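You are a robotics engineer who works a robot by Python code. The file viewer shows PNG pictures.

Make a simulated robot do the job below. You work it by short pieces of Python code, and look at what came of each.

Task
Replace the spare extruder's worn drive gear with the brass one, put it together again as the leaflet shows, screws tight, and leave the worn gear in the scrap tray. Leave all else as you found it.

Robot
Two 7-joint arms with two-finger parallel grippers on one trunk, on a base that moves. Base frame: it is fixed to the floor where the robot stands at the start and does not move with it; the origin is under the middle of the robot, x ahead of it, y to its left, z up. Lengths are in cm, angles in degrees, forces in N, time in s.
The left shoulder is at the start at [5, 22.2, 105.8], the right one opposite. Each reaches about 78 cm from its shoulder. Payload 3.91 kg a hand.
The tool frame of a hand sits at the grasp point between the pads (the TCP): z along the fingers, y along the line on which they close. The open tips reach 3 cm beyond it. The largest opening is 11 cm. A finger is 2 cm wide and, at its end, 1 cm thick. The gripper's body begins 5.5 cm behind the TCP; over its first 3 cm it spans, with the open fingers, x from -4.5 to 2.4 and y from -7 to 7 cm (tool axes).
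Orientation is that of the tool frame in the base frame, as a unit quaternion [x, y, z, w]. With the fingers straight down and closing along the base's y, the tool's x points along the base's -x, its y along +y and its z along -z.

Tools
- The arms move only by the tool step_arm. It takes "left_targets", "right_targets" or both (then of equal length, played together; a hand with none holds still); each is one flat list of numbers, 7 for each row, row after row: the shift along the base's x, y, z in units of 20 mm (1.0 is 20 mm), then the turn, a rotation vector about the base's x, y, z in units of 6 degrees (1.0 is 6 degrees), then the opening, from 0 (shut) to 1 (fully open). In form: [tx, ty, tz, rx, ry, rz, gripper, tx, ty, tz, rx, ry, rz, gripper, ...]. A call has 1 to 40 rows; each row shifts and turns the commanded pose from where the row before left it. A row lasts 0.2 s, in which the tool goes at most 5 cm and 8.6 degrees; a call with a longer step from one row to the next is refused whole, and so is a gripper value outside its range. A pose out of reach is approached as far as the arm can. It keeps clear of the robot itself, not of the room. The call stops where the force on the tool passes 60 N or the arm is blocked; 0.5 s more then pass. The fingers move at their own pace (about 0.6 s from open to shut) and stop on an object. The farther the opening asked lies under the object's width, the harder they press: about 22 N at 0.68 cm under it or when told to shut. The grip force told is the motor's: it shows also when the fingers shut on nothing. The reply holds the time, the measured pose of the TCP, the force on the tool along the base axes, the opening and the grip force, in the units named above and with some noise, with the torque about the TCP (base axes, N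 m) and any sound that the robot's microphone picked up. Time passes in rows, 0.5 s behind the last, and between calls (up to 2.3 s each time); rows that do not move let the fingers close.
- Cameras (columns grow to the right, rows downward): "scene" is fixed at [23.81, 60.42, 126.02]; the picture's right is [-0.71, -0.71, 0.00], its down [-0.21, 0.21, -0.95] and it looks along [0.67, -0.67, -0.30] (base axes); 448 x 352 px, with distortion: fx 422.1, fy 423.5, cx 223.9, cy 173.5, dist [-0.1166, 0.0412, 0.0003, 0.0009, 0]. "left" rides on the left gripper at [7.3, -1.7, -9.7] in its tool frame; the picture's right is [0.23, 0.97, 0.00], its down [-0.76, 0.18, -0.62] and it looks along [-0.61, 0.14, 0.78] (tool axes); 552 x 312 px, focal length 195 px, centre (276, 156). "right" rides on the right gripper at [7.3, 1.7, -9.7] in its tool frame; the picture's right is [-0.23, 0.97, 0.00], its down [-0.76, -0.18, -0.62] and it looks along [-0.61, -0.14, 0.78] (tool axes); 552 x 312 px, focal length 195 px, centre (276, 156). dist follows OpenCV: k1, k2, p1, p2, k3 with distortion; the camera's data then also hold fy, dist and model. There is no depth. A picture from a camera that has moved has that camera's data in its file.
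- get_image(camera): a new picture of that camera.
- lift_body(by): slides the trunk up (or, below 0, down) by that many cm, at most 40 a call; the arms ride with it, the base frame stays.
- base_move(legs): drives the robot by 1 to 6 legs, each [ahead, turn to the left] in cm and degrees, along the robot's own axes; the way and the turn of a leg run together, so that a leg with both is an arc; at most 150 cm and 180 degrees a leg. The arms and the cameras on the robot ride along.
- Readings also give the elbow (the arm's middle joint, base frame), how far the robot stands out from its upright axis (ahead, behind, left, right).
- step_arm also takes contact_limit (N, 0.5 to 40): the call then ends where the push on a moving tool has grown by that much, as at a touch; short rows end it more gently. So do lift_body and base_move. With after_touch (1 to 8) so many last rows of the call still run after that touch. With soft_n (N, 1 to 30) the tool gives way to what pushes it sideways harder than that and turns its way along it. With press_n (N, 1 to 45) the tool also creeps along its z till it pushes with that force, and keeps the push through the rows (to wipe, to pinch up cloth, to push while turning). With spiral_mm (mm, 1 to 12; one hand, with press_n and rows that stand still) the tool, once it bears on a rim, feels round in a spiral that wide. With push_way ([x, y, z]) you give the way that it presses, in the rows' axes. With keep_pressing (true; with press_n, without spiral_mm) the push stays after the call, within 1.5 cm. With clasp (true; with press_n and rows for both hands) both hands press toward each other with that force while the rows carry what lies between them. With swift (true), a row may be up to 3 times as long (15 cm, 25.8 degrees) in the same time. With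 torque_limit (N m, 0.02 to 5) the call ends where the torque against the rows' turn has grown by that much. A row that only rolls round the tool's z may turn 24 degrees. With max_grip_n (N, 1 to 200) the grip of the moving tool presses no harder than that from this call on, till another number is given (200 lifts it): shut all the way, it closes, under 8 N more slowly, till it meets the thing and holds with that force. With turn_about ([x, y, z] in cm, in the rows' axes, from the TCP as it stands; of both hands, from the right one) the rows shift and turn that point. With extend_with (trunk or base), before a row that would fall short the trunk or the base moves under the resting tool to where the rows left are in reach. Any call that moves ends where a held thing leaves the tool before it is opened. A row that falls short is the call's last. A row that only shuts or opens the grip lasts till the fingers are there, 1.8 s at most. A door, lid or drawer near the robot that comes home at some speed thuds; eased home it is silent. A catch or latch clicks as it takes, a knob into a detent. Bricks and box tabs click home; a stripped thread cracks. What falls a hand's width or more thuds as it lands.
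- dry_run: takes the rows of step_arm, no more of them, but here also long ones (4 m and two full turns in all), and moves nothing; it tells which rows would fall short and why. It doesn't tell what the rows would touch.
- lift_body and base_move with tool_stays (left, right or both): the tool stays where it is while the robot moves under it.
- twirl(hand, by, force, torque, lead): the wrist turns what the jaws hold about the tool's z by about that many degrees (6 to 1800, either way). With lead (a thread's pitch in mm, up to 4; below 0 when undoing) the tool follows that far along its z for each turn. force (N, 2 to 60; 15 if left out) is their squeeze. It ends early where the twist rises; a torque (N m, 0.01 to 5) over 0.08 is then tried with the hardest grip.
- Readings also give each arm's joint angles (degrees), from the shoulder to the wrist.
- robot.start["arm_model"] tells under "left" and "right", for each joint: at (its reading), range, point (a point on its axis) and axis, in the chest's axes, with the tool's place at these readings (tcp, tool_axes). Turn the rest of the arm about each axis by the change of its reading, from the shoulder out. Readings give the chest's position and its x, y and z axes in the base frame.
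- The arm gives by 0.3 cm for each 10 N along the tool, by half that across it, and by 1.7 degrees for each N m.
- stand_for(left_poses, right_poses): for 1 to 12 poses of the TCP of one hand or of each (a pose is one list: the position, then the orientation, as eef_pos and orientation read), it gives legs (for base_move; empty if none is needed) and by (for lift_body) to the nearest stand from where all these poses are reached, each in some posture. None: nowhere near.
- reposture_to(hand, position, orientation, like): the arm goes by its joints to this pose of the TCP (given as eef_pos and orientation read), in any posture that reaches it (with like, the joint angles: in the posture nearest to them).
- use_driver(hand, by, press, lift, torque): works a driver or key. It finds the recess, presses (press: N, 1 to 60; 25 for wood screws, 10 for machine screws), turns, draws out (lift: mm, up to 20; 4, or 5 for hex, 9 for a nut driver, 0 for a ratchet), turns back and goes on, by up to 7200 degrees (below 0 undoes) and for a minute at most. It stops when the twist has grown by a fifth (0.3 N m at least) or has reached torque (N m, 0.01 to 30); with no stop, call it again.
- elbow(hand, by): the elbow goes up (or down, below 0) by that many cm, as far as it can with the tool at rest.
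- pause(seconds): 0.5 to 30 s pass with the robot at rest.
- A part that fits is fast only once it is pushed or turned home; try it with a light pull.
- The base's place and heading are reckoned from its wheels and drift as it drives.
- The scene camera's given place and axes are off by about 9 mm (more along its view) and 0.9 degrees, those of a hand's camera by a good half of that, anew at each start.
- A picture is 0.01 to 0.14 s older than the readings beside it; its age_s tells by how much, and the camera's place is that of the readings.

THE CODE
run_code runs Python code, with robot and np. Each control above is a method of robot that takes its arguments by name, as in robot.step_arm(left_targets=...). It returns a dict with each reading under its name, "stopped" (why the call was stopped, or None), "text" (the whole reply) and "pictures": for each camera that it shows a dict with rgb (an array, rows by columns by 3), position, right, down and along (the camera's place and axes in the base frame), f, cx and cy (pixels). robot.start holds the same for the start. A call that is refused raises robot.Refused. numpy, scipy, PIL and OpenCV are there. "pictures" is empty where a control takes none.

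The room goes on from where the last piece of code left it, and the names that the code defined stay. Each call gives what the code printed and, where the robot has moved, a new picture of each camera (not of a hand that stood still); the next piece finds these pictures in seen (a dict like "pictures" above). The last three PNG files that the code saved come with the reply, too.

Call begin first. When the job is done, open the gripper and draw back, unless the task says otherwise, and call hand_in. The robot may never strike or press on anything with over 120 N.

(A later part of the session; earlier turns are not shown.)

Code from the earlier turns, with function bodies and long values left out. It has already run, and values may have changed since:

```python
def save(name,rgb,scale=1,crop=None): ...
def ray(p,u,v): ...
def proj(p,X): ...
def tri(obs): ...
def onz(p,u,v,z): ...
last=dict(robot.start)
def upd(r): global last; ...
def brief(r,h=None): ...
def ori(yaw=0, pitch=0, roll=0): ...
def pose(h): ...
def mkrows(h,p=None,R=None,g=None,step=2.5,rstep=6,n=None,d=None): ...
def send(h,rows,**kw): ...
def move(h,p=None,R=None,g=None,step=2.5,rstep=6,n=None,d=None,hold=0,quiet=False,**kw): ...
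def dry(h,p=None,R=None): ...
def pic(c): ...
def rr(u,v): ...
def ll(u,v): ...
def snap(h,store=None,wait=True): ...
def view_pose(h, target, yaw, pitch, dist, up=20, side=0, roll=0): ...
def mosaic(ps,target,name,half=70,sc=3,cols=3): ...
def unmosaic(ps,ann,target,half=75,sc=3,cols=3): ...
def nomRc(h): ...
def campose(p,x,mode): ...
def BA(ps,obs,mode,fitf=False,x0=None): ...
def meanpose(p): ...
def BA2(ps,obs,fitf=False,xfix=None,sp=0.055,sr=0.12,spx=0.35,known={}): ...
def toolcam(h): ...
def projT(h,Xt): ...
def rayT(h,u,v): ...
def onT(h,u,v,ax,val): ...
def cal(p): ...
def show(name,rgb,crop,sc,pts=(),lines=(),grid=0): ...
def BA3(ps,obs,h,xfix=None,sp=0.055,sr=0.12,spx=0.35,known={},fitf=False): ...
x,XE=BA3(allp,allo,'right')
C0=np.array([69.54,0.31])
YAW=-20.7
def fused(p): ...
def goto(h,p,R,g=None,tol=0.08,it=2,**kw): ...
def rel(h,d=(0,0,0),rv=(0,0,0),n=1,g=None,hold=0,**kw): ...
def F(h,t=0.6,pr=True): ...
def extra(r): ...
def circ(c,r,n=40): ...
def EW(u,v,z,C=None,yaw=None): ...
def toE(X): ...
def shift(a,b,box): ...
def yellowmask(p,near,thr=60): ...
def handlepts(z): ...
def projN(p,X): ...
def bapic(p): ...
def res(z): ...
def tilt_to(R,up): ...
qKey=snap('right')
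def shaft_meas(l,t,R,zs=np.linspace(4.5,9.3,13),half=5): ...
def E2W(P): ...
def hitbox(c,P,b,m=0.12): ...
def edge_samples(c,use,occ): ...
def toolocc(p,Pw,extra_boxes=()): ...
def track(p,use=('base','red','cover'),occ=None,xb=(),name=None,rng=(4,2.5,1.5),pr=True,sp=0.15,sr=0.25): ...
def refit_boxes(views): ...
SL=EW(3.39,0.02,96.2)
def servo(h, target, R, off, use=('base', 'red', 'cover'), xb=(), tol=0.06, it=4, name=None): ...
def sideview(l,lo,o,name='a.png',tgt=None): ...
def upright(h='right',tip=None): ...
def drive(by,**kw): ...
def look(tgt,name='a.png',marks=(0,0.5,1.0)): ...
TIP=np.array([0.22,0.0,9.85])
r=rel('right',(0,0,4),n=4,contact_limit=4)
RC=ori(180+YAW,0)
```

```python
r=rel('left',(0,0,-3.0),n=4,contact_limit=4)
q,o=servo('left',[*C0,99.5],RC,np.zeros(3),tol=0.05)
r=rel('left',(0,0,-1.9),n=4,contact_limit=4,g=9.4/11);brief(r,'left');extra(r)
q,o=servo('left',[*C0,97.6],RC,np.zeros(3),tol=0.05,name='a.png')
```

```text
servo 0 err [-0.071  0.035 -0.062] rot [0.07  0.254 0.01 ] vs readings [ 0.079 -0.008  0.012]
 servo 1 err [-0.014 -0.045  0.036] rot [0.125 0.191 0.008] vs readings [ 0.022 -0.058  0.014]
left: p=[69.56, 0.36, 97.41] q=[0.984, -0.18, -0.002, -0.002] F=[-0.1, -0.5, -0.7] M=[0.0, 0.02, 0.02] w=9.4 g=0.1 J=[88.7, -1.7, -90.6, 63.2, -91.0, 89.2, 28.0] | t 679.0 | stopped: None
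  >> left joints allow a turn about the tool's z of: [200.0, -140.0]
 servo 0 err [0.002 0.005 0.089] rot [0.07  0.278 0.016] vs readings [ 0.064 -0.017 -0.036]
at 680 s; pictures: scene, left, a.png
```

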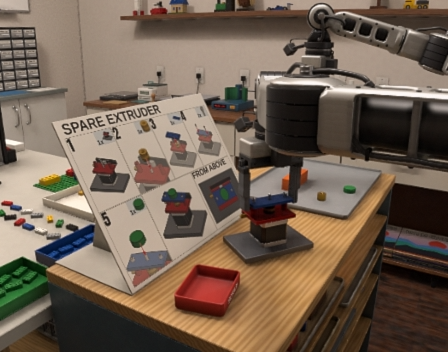

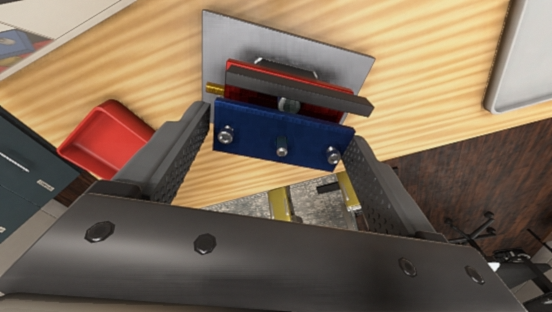

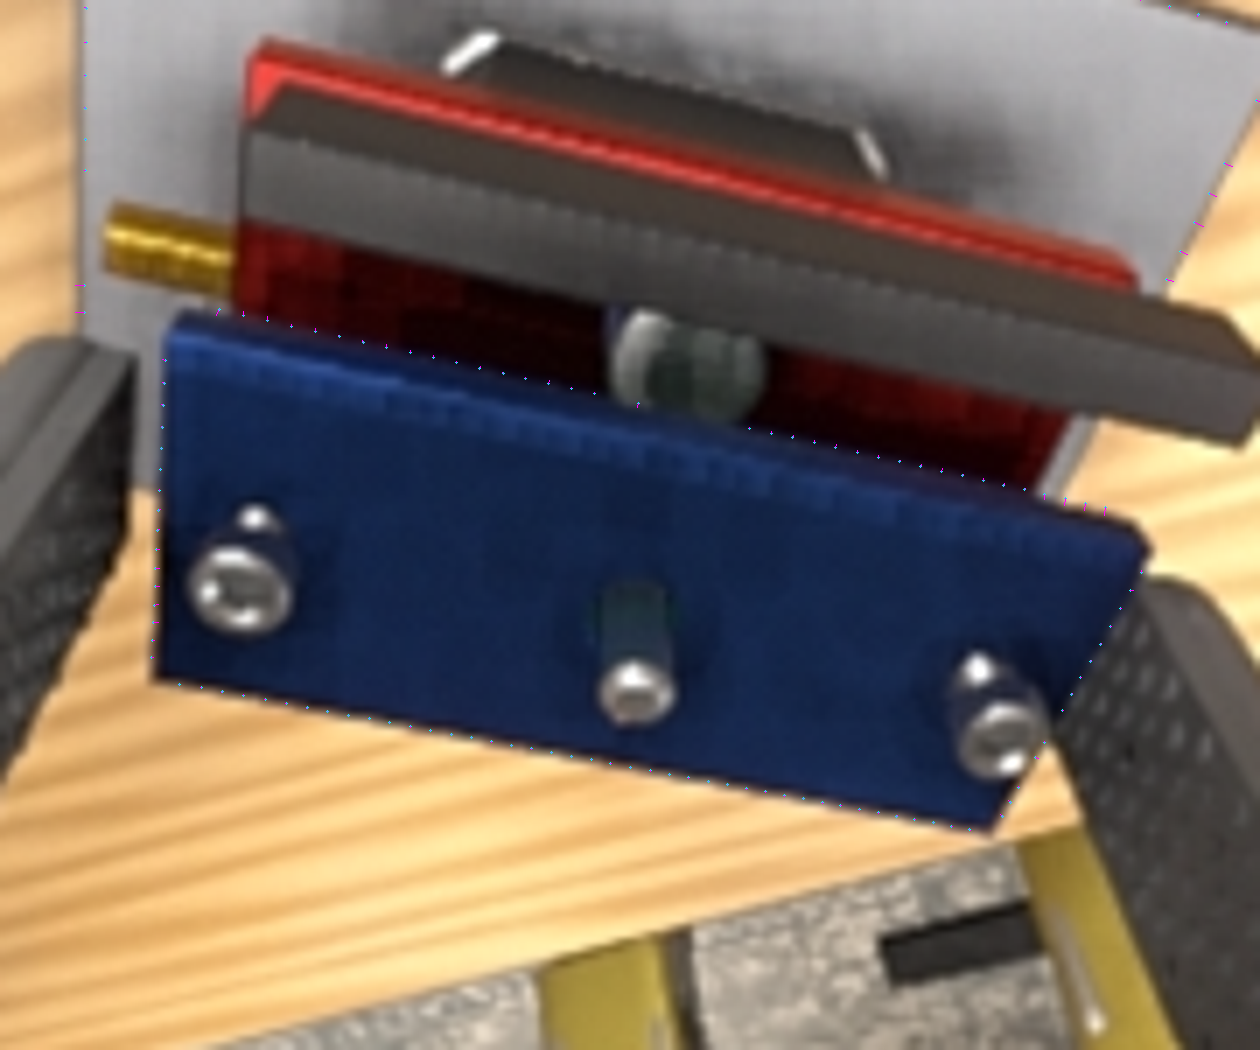

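```python
qCov0=q
r=rel('left',g=0,hold=6,max_grip_n=16);brief(r,'left');extra(r)
F('left');qCov=snap('left');oCov=track(qCov,name='b.png')
LIFT=[]
for i in range(6):
    r=rel('left',(0,0,0.12));extra(r);f=F('left');LIFT.append(snap('left',wait=False))
    if f[2]<-4 or np.linalg.norm(f[:2])>5: break
show('a.png',LIFT[-1]['rgb'],(190,40,390,190),7);
```

```text
left: p=[69.56, 0.35, 97.44] q=[0.983, -0.181, -0.001, -0.002] F=[0.0, -0.1, 1.0] M=[-0.01, 0.01, 0.01] w=8.5 g=13.3 J=[88.7, -1.7, -90.6, 63.2, -91.0, 89.2, 28.0] | t 681.5 | stopped: None
  >> left joints allow a turn about the tool's z of: [200.0, -140.0]
left p [69.56, 0.35, 97.44] meanF [ 0.15  0.13 -0.15] M [0.03, -0.01, -0.03] w 8.5 g 13.1
track n 142 med 0.21 tcp [69.528  0.287 97.512] d [ 0.049 -0.045 -0.04 ] rot [-0.279 -0.43   0.107]
  >> left joints allow a turn about the tool's z of: [200.0, -140.0]
left p [69.56, 0.3, 97.46] meanF [-0.14  0.12 -0.45] M [0.0, -0.01, -0.02] w 8.5 g 13.0
  >> left joints allow a turn about the tool's z of: [200.0, -140.0]
left p [69.72, 0.3, 97.89] meanF [-0.5  -0.16 -0.43] M [0.01, 0.0, 0.0] w 8.5 g 12.8
  >> left joints allow a turn about the tool's z of: [200.0, -140.0]
left p [69.59, 0.25, 98.05] meanF [ 0.45 -0.12 -0.23] M [0.03, -0.02, -0.01] w 8.5 g 13.1
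  >> left joints allow a turn about the tool's z of: [200.0, -140.0]
left p [69.52, 0.31, 98.21] meanF [-0.22  0.09 -0.29] M [-0.03, 0.0, -0.01] w 8.5 g 13.4
  >> left joints allow a turn about the tool's z of: [200.0, -140.0]
left p [69.67, 0.25, 98.29] meanF [ 0.02  0.14 -0.68] M [0.03, -0.02, -0.01] w 8.5 g 13.0
  >> left joints allow a turn about the tool's z of: [200.0, -140.0]
left p [69.62, 0.36, 98.32] meanF [ 0.05 -0.15 -0.52] M [0.0, 0.03, 0.02] w 8.5 g 13.1
at 689 s; pictures: scene, left, b.png, a.png
```

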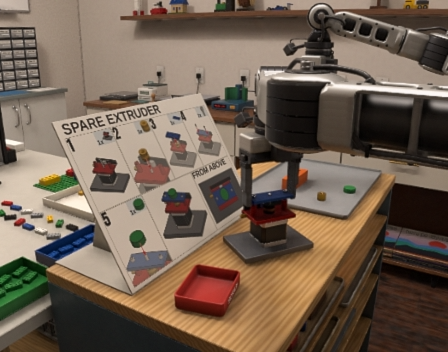

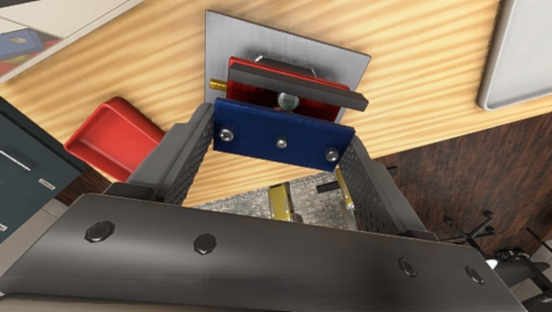

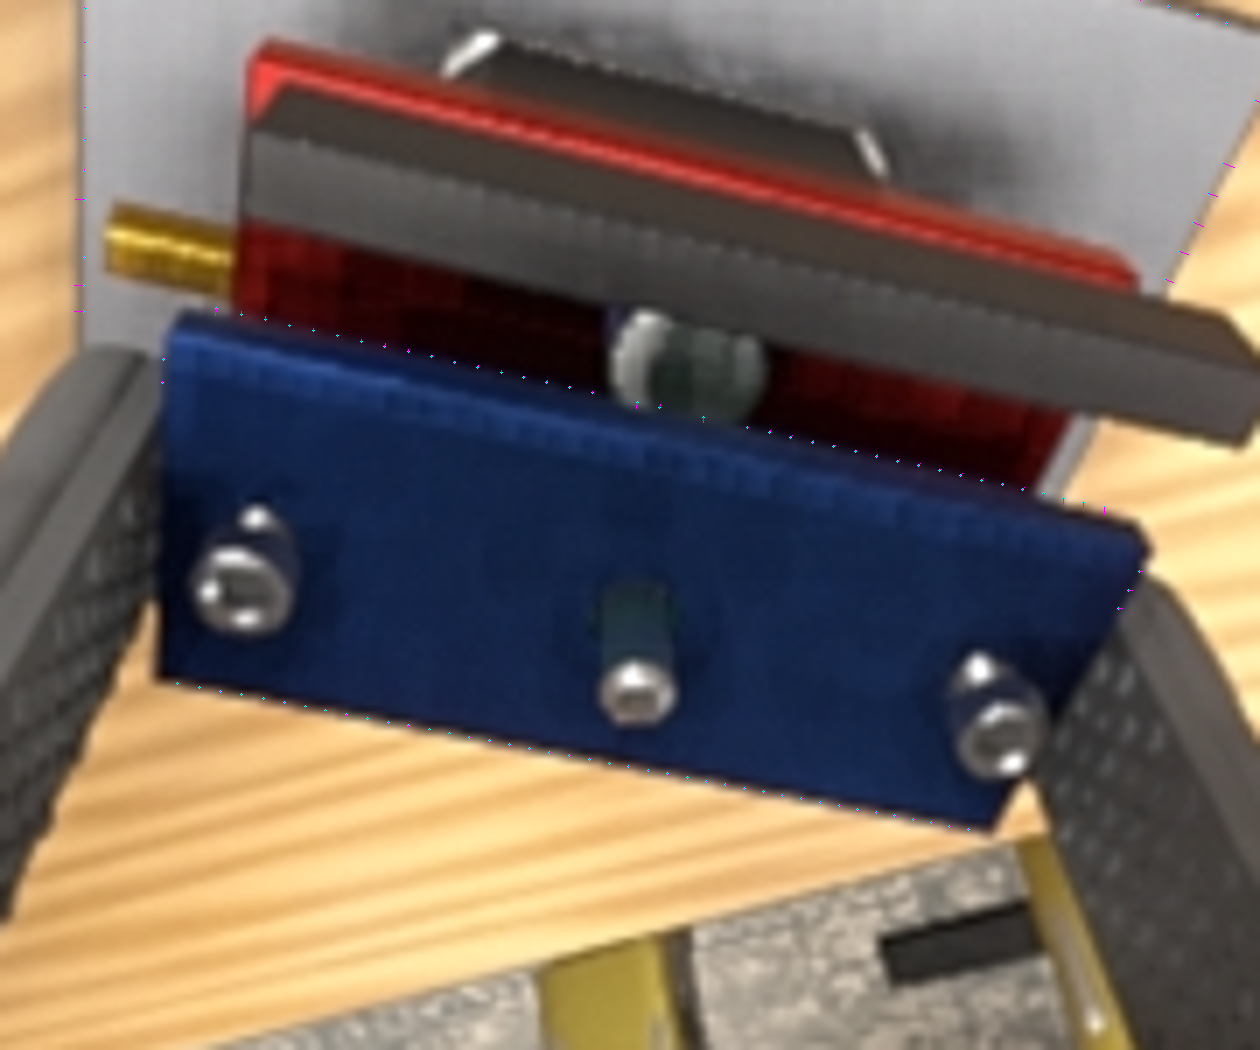

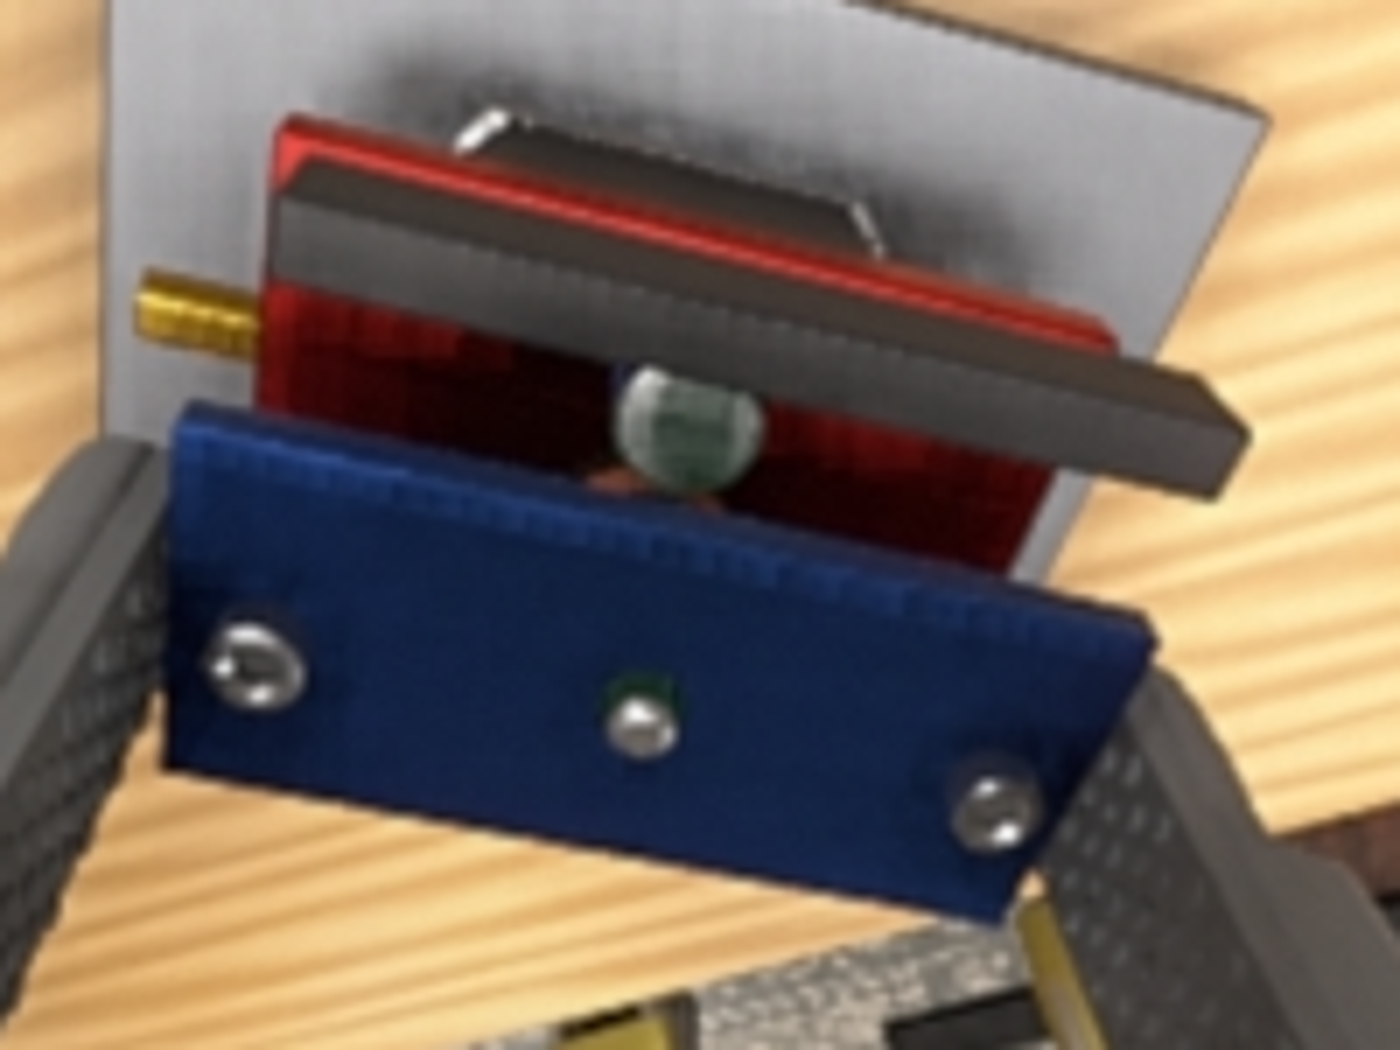

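```python
for dz in (0.3,0.3,0.3,0.3,0.5,1.0,2.0):
    r=rel('left',(0,0,dz),n=max(1,int(dz/0.3)),contact_limit=3);f=F('left');LIFT.append(snap('left',wait=False))
    if r['stopped']: print(r['stopped']);break
show('a.png',LIFT[-3]['rgb'],(190,20,390,190),6);show('b.png',LIFT[-1]['rgb'],(190,20,390,190),6);
```

```text
left p [69.7, 0.28, 98.76] meanF [ 0.34  0.23 -0.55] M [0.0, -0.02, 0.0] w 8.5 g 12.4
left p [69.6, 0.34, 99.09] meanF [ 0.04  0.   -0.59] M [0.0, 0.0, -0.01] w 8.5 g 12.7
left p [69.62, 0.43, 99.28] meanF [-0.13  0.11 -0.87] M [0.0, -0.03, -0.01] w 8.5 g 13.0
left p [69.78, 0.21, 99.65] meanF [-0.19 -0.07 -0.48] M [-0.02, 0.02, -0.02] w 8.5 g 13.1
left p [69.77, 0.32, 100.08] meanF [ 0.31 -0.11 -0.31] M [0.01, 0.03, -0.01] w 8.5 g 13.0
left p [69.7, 0.3, 100.96] meanF [ 0.38  0.22 -0.59] M [0.0, 0.0, 0.02] w 8.5 g 13.2
left p [69.53, 0.25, 102.95] meanF [ 0.18 -0.05 -0.78] M [0.0, 0.02, 0.0] w 8.5 g 13.0
at 699 s; pictures: scene, left, a.png, b.png
```

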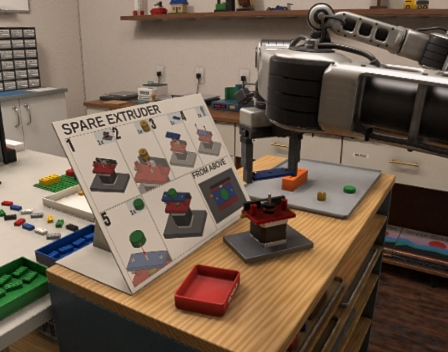

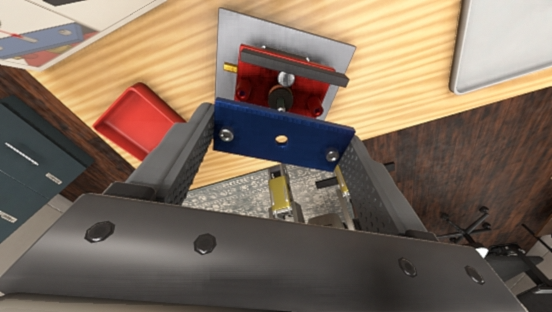

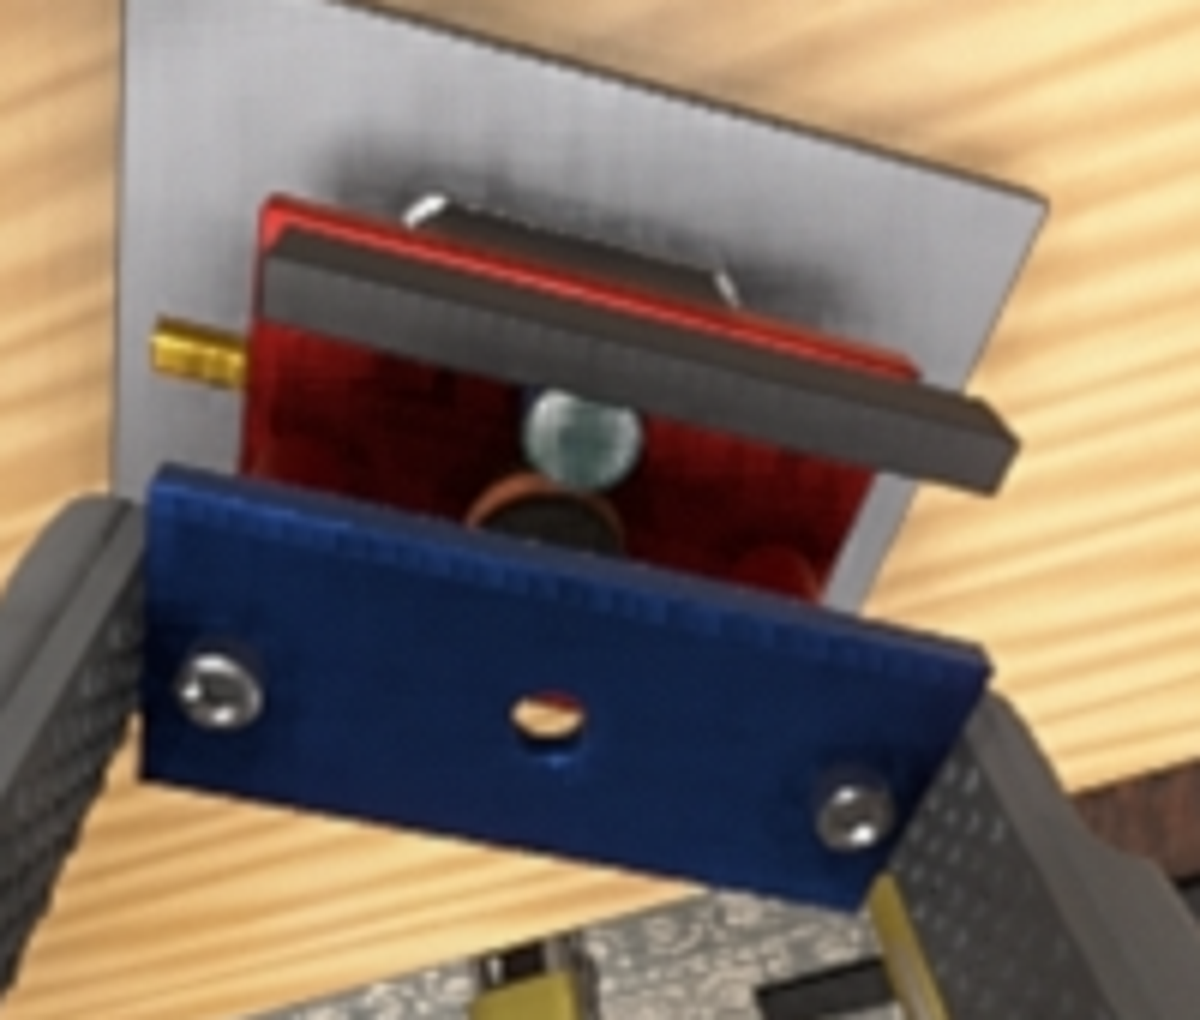

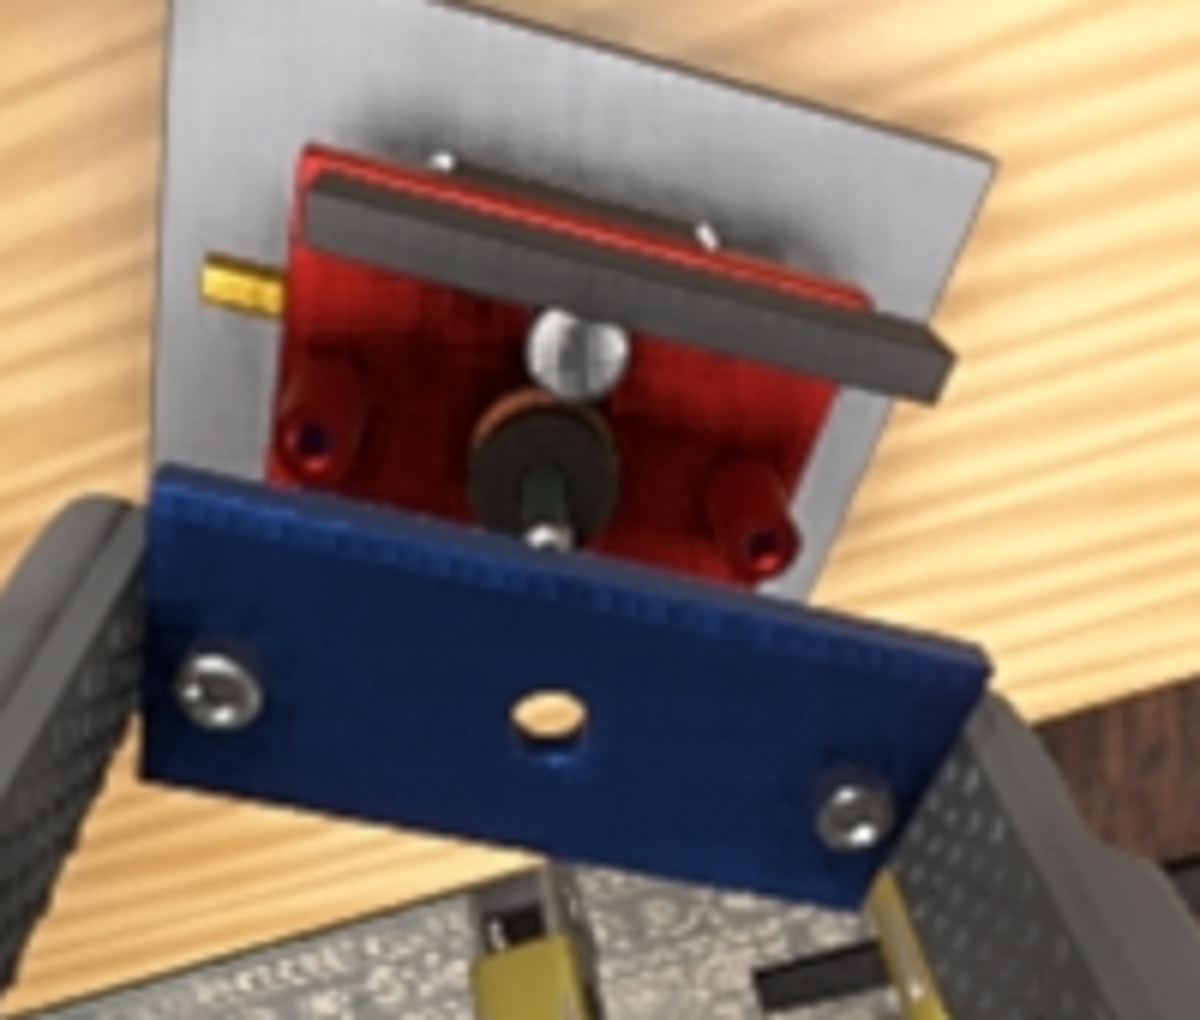

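```python
move('left',[69.5,0.3,106],RC,step=1,quiet=True)
move('left',[61,22,106],RC,step=1.2)
HM=np.array([86.44,-32.21,89.6])
RH=ori(13.8-180,0)
q=goto('right',HM+[0,0,1.2]-RH.apply(TIP),RH,it=1)
def darkblob(p,uv,rad=6):
    g=p['rgb'][...,0].astype(float);u,v=np.round(uv).astype(int)
    w=g[v-rad:v+rad+1,u-rad:u+rad+1];bg=np.median(w);m=np.clip((bg-w)/(bg-w.min())-0.3,0,0.4)
    yy,xx=np.mgrid[v-rad:v+rad+1,u-rad:u+rad+1];return np.array([(m*xx).sum(),(m*yy).sum()])/m.sum()+.5
def holder_err(q,name=None):
    qc=cal(q);hs=[darkblob(q,proj(qc,XE[k])) for k in('hL','hR')]
    W=[onz(qc,*h,89.6) for h in hs];mid=(W[0]+W[1])/2;t,R=fused(q);tip=t+R.apply(TIP)
    print('holes',W[0],W[1],'spacing',np.linalg.norm(W[0]-W[1]),'mid',mid,'tip',tip)
    if name: show(name,q['rgb'],(200,30,350,150),8,hs+[proj(qc,mid),proj(qc,tip)])
    return mid-tip
print(holder_err(q,'a.png'));print('at pick',holder_err(qKey))
```

```text
left: p=[60.96, 21.99, 105.79] q=[0.984, -0.181, -0.001, 0.002] F=[0.0, 0.0, -0.6] M=[0.03, -0.01, 0.0] w=8.5 g=13.6 J=[94.9, 40.1, -83.5, 95.4, -84.9, 99.3, 19.0] | t 704.9 | stopped: None
right at [ 86.351 -32.18  100.83 ] err [-0.124 -0.083 -0.18 ] [-0.233 -0.055 -0.046] F [0.44, 0.04, 0.04] J [92.6, 46.6, -90.7, 51.9, -89.0, 92.1, 7.6]
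holes [ 85.657 -28.755  89.6  ] [ 87.325 -35.526  89.6  ] spacing 6.973688785178448 mid [ 86.491 -32.141  89.6  ] tip [ 86.555 -32.087  90.98 ]
[-0.063 -0.053 -1.38 ]
holes [ 85.69  -28.768  89.6  ] [ 87.339 -35.465  89.6  ] spacing 6.89653382217235 mid [ 86.515 -32.117  89.6  ] tip [ 86.571 -32.215  86.632]
at pick [-0.057  0.099  2.968]
at 708 s; pictures: scene, right, left, a.png
```

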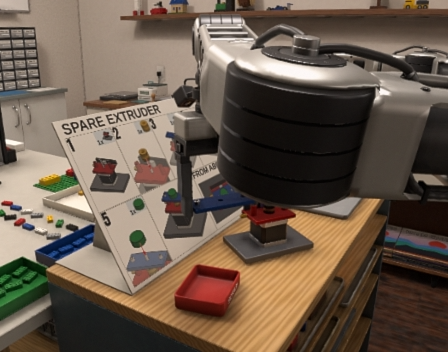

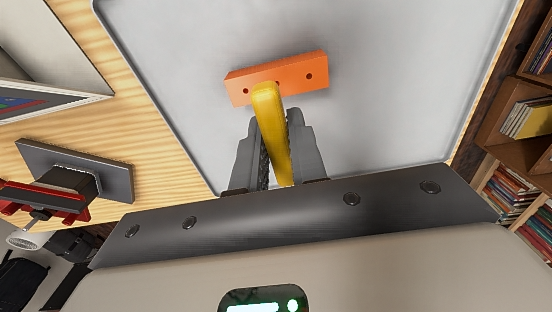

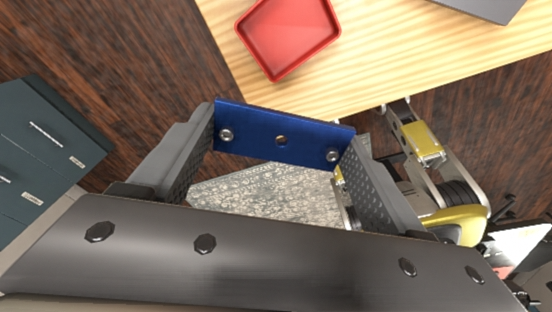

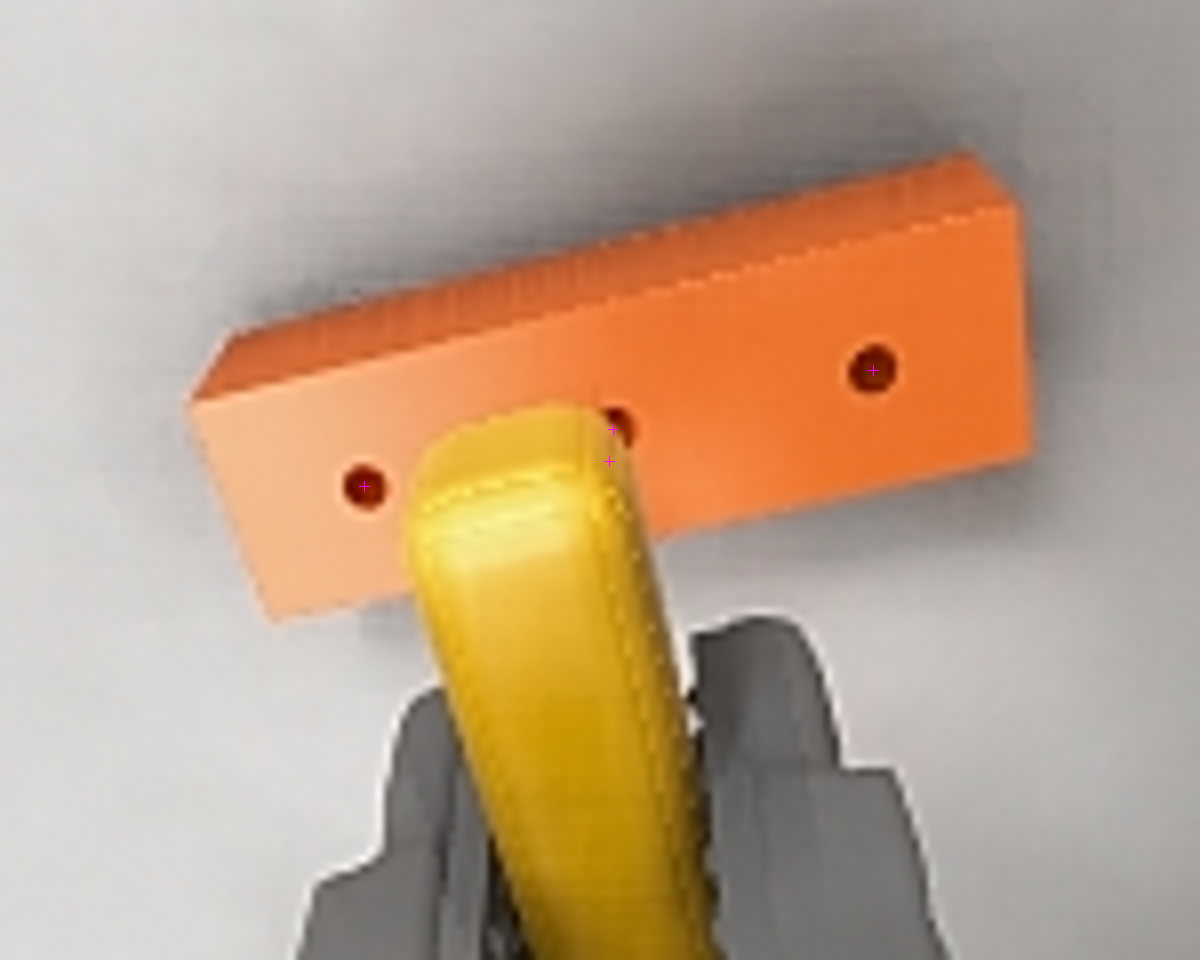

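```python
def key_home():
    rel('right',(0,0,-0.7),n=2)
    for i in range(4):
        q=snap('right');e=holder_err(q)+[0.03,0,0]
        if np.linalg.norm(e[:2])<0.05: break
        rel('right',(e[0]*.8,e[1]*.8,0))
    r=rel('right',(0,0,-1.8),n=12,contact_limit=2.5);brief(r,'right');F('right')
    return r
r=key_home()
```

```text
holes [ 85.644 -28.793  89.6  ] [ 87.312 -35.525  89.6  ] spacing 6.936010241335413 mid [ 86.478 -32.159  89.6  ] tip [ 86.528 -32.109  90.157]
holes [ 85.644 -28.83   89.6  ] [ 87.34  -35.528  89.6  ] spacing 6.909871683976214 mid [ 86.492 -32.179  89.6  ] tip [ 86.463 -32.203  90.021]
holes [ 85.624 -28.854  89.6  ] [ 87.293 -35.603  89.6  ] spacing 6.9522498248250795 mid [ 86.458 -32.228  89.6  ] tip [ 86.524 -32.169  90.076]
holes [ 85.636 -28.815  89.6  ] [ 87.297 -35.577  89.6  ] spacing 6.962356504393073 mid [ 86.467 -32.196  89.6  ] tip [ 86.549 -32.146  90.21 ]
right: p=[86.28, -32.14, 98.13] q=[0.993, 0.121, 0.0, -0.001] F=[0.4, -0.9, -0.8] M=[-0.08, -0.03, -0.03] w=1.51 g=22.2 J=[89.8, 47.0, -90.8, 52.6, -89.3, 89.1, 7.9] | t 715.3 | stopped: None
right p [86.28, -32.15, 98.12] meanF [ 0.08 -0.32 -0.36] M [-0.06, -0.02, -0.03] w 1.51 g 21.7
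at 716 s; pictures: scene, right
```

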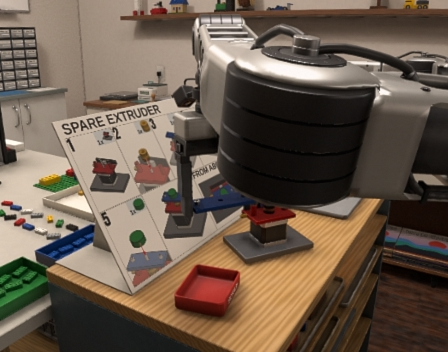

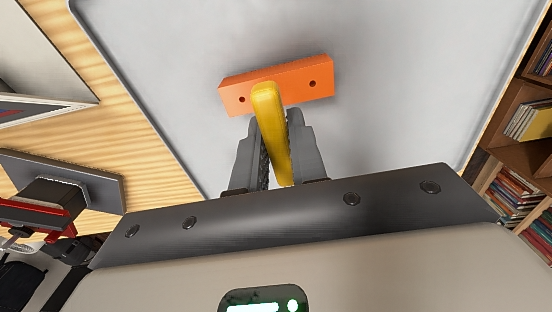

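```python
r=rel('right',(0,0,-2.0),n=14,contact_limit=2.5);brief(r,'right');F('right')
if last['right_eef_pos'][2]<96.9:
    r=rel('right',g=4.5/11,hold=3)
    r=rel('right',(0,0,7),n=5,contact_limit=4);brief(r,'right')
    qKeyRest=snap('right')
    show('a.png',qKeyRest['rgb'],(190,20,360,160),7);
```

```text
right: p=[86.23, -32.19, 96.42] q=[0.993, 0.121, 0.0, -0.002] F=[0.3, 0.2, 0.1] M=[-0.02, -0.03, -0.02] w=1.51 g=22.0 J=[87.8, 46.9, -90.9, 52.3, -89.4, 87.1, 7.8] | t 719.5 | stopped: stopped in row 14 (right hand): the force on the tool changed by as much as was asked; the commanded pose now lies on the row's line, as far along as the tool got
right p [86.23, -32.19, 96.42] meanF [ 0.   -0.28  0.26] M [0.0, -0.02, 0.01] w 1.51 g 22.0
right: p=[86.24, -32.33, 103.62] q=[0.993, 0.117, 0.0, -0.002] F=[0.8, 0.1, 0.5] M=[0.01, 0.0, 0.0] w=4.54 g=0.0 J=[95.3, 46.4, -89.6, 51.1, -89.6, 95.6, 7.6] | t 724.5 | stopped: None
at 725 s; pictures: scene, right, a.png
```

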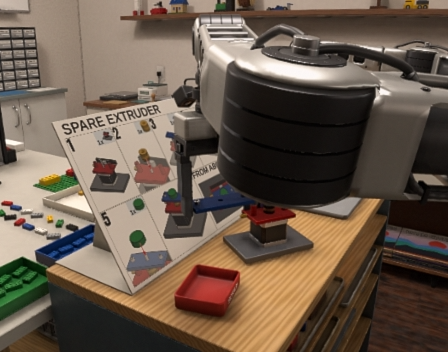

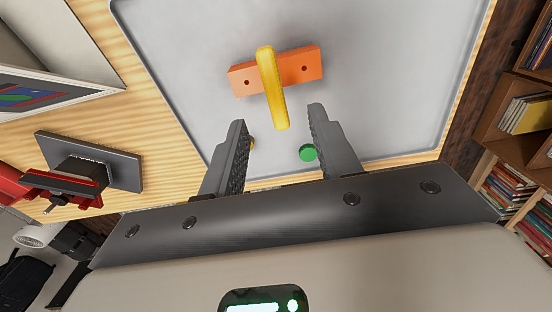

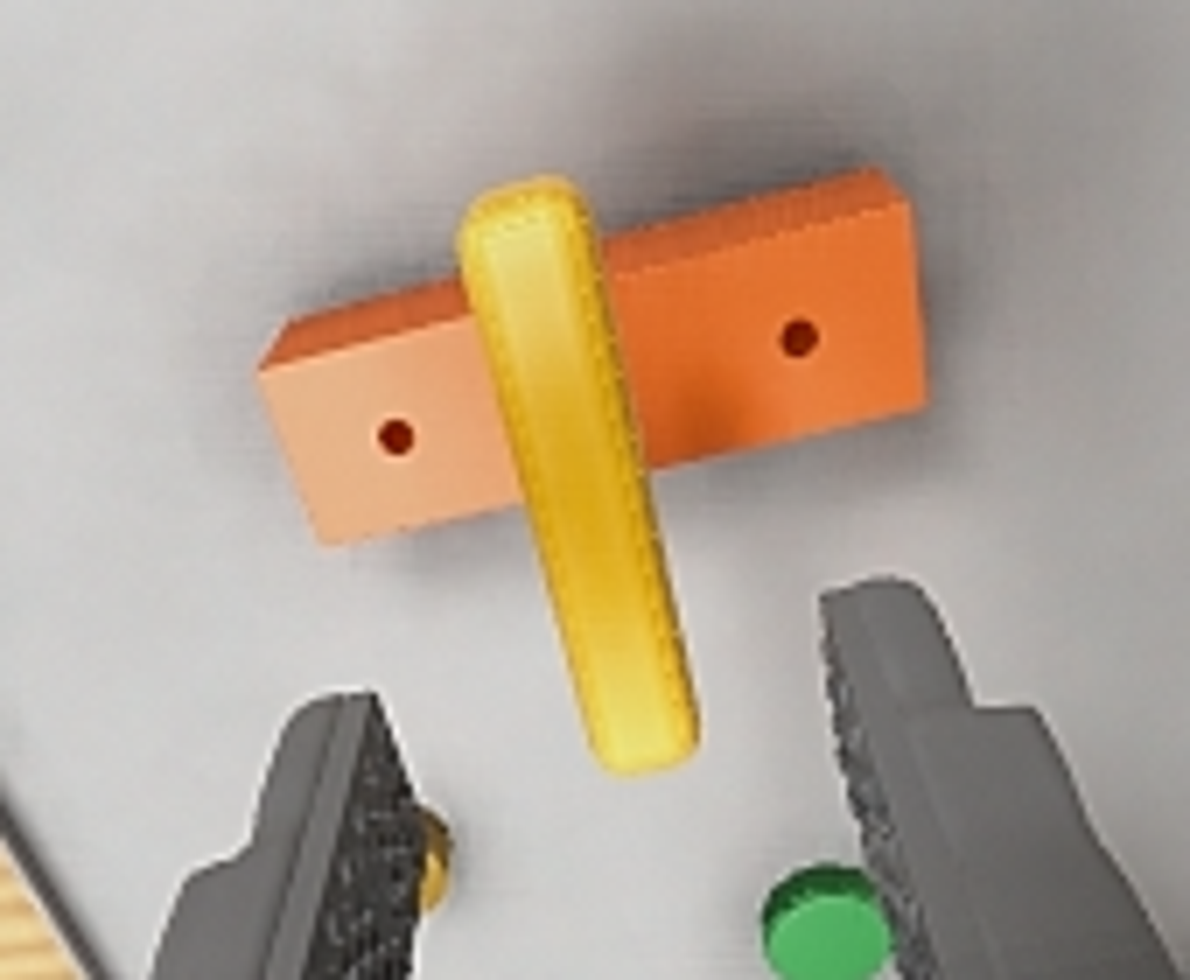

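```python
RG=ori(YAW,0)
rel('right',(0,0,3),n=2)
move('right',[78,-22,107],ori(-95,0),quiet=True,rstep=8)
move('right',[72.5,-1,104],RG,rstep=8,g=3.0/11)
q=snap('right');o=track(q,use=('base','red'),name='a.png');qOpenTop=q
move('right',[*C0,101],RG,quiet=True)
q,o=servo('right',[*C0,101],RG,np.zeros(3),use=('base','red'),name='b.png')
```

```text
right: p=[72.64, -0.95, 103.86] q=[0.18, 0.984, -0.004, 0.001] F=[-0.4, 0.2, 0.6] M=[0.04, -0.03, -0.02] w=3.0 g=0.0 J=[93.6, 19.9, -86.2, 75.6, -88.1, 96.1, -87.1] | t 730.4 | stopped: None
track n 106 med 0.22 tcp [ 72.647  -1.041 103.685] d [ 0.025 -0.012 -0.116] rot [ 0.136 -0.061 -0.067]
 servo 0 err [-0.105  0.019 -0.02 ] rot [-0.597 -0.063  0.312] vs readings [-0.015 -0.059 -0.145]
 servo 1 err [-0.07  -0.048 -0.004] rot [ 0.087 -0.105 -0.23 ] vs readings [-0.034 -0.044 -0.108]
 servo 2 err [ 0.07  -0.048  0.085] rot [ 0.077 -0.112 -0.181] vs readings [-0.016 -0.078 -0.097]
 servo 3 err [ 0.068 -0.039 -0.02 ] rot [ 0.031 -0.102 -0.213] vs readings [ 0.003 -0.043 -0.109]
 servo 4 err [-0.089  0.023  0.001] rot [ 0.096 -0.125 -0.182] vs readings [ 0.006 -0.058 -0.168]
at 736 s; pictures: scene, right, a.png, b.png
```

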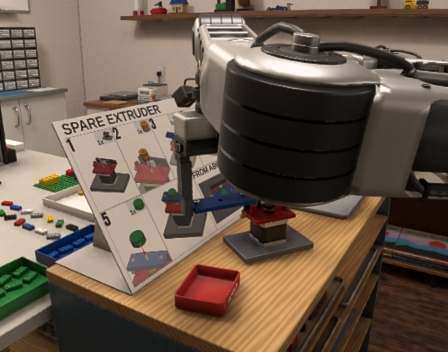

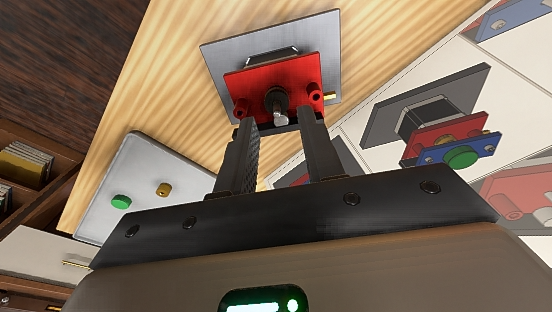

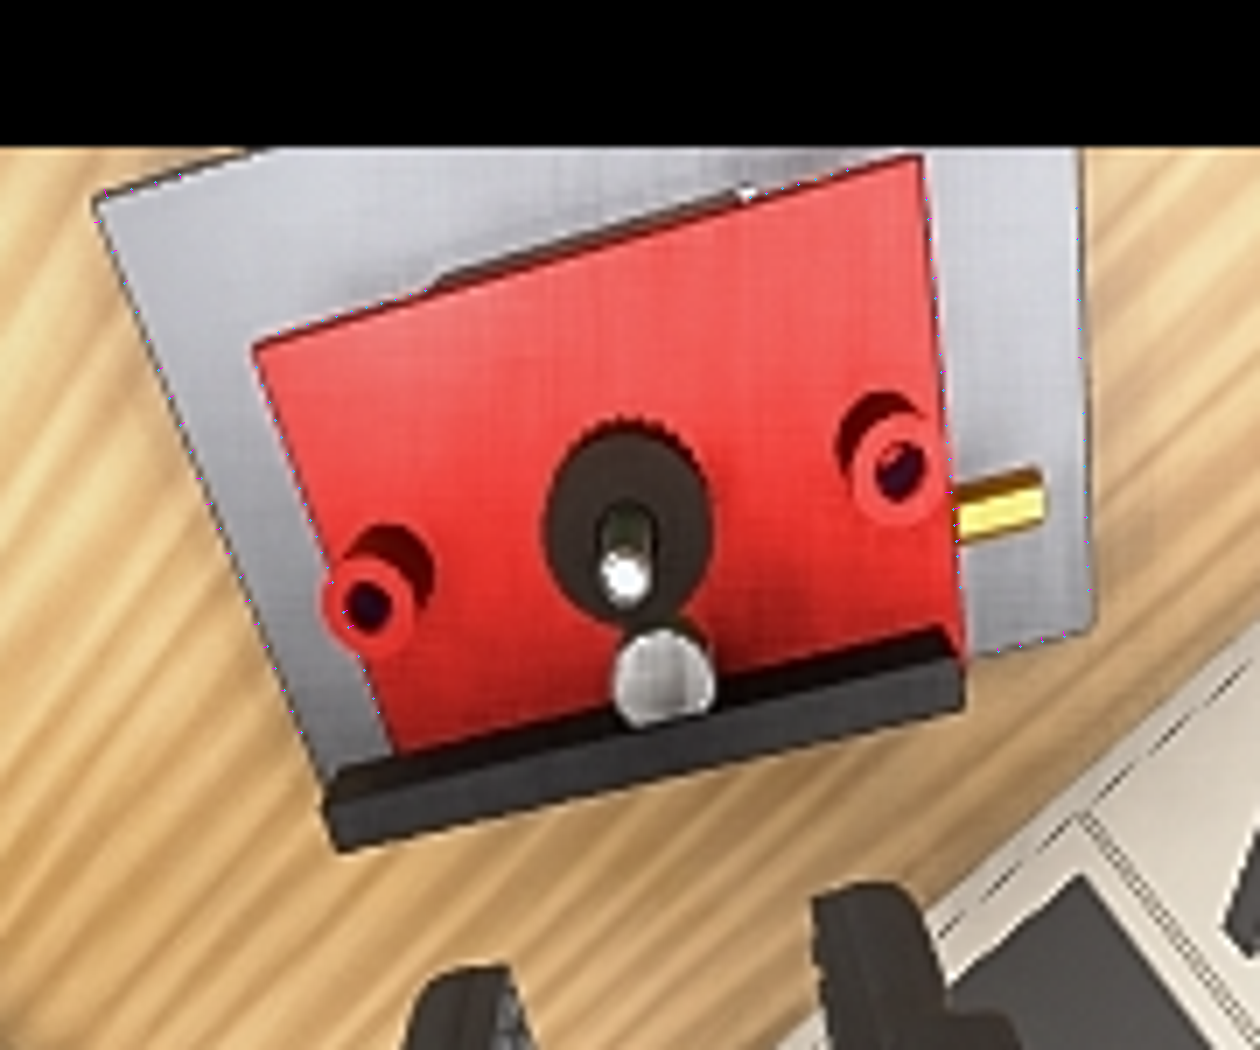

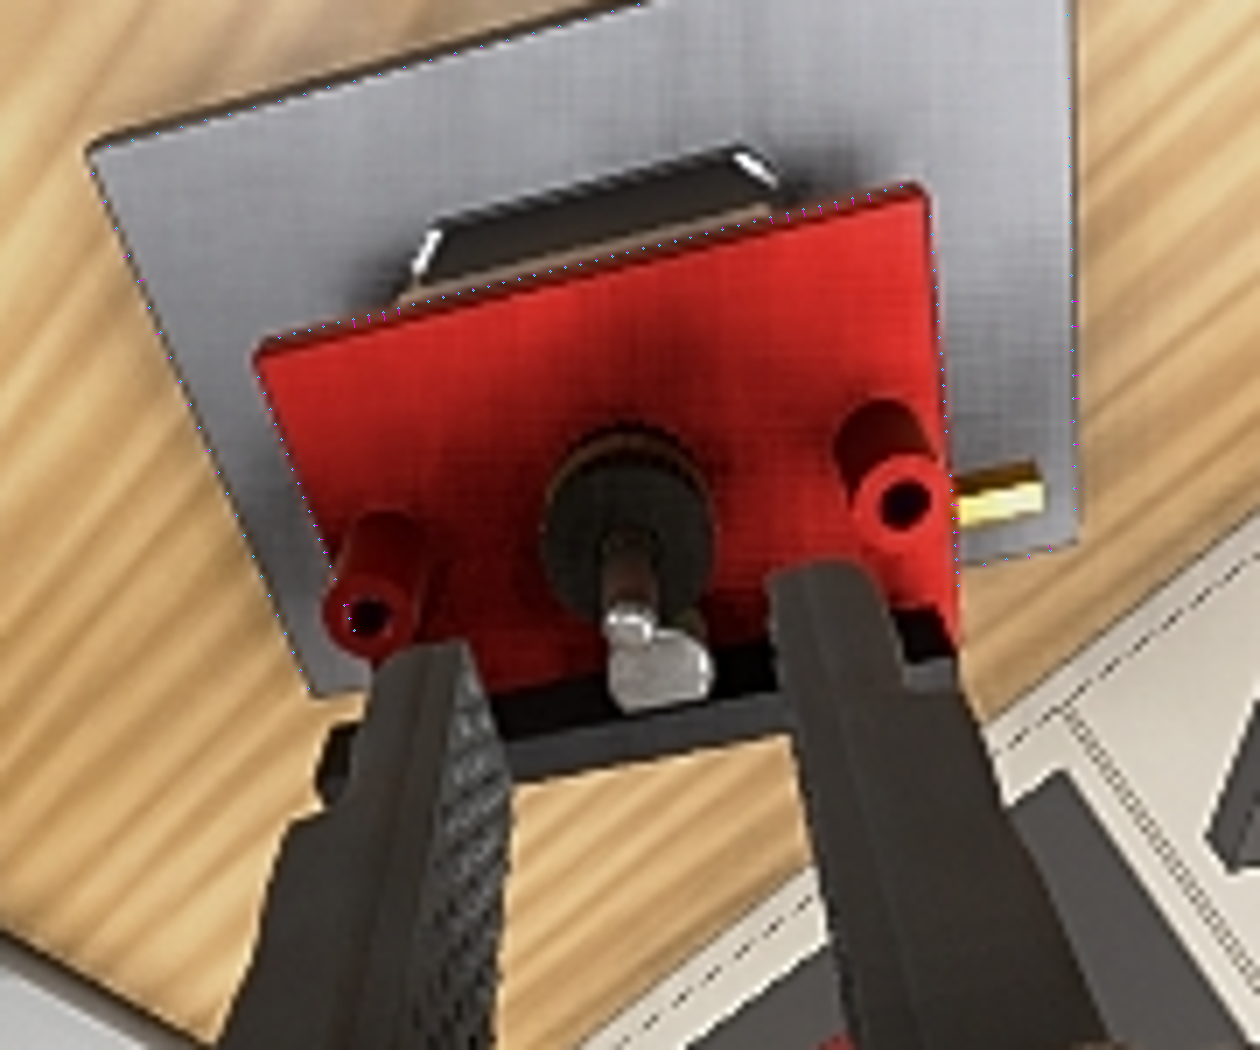

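```python
r=rel('right',(-0.04,0,-4.4),n=11,contact_limit=3,g=2.9/11);brief(r,'right')
q,o=servo('right',[*C0,96.55],RG,np.zeros(3),use=('base','red'),tol=0.08,it=2)
r=rel('right',g=0,hold=5);F('right')
qGear=snap('right');oGear=track(qGear,use=('base','red'),name='b.png')
for i in range(5):
    r=rel('right',(0,0,0.15),hold=2);extra(r);print(r['stopped'],r['right_eef_pos'],r.get('right_mean force'),r['right_width'])
    if r['stopped'] or abs(r['right_force'][2])>12: break
q=snap('right');o=track(q,use=('base','red'),name='a.png')
```

```text
right: p=[69.54, 0.37, 96.71] q=[0.177, 0.984, -0.003, 0.001] F=[0.1, 0.7, -0.2] M=[-0.04, 0.02, 0.01] w=2.95 g=0.1 J=[86.8, 19.7, -89.7, 82.2, -93.0, 89.2, -80.9] | t 739.0 | stopped: None
 servo 0 err [-0.027  0.061 -0.074] rot [ 0.018 -0.341 -0.176] vs readings [ 0.049 -0.072 -0.074]
right p [69.55, 0.37, 96.71] meanF [ 0.12  0.6  -0.29] M [0.01, -0.04, 0.0] w 2.09 g 21.7
track n 157 med 0.22 tcp [69.576  0.251 96.609] d [ 0.057 -0.076 -0.085] rot [ 0.335  0.274 -0.142]
  >> right joints allow a turn about the tool's z of: [250.0, -90.0]
None [69.65, 0.37, 96.71] [0.91, -0.38, 0.2] 2.09
  >> right joints allow a turn about the tool's z of: [250.0, -90.0]
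None [69.62, 0.4, 96.85] [0.48, -0.37, -0.21] 2.09
  >> right joints allow a turn about the tool's z of: [250.0, -90.0]
None [69.61, 0.45, 97.09] [-0.19, 0.57, -0.63] 2.09
  >> right joints allow a turn about the tool's z of: [250.0, -90.0]
None [69.6, 0.38, 97.2] [0.23, 1.61, -0.88] 2.09
  >> right joints allow a turn about the tool's z of: [250.0, -90.0]
None [69.62, 0.32, 97.46] [0.0, 0.65, -0.76] 2.09
track n 160 med 0.23 tcp [69.58   0.252 97.366] d [-0.012 -0.054 -0.118] rot [ 0.351  0.245 -0.172]
at 746 s; pictures: scene, right, b.png, a.png
```

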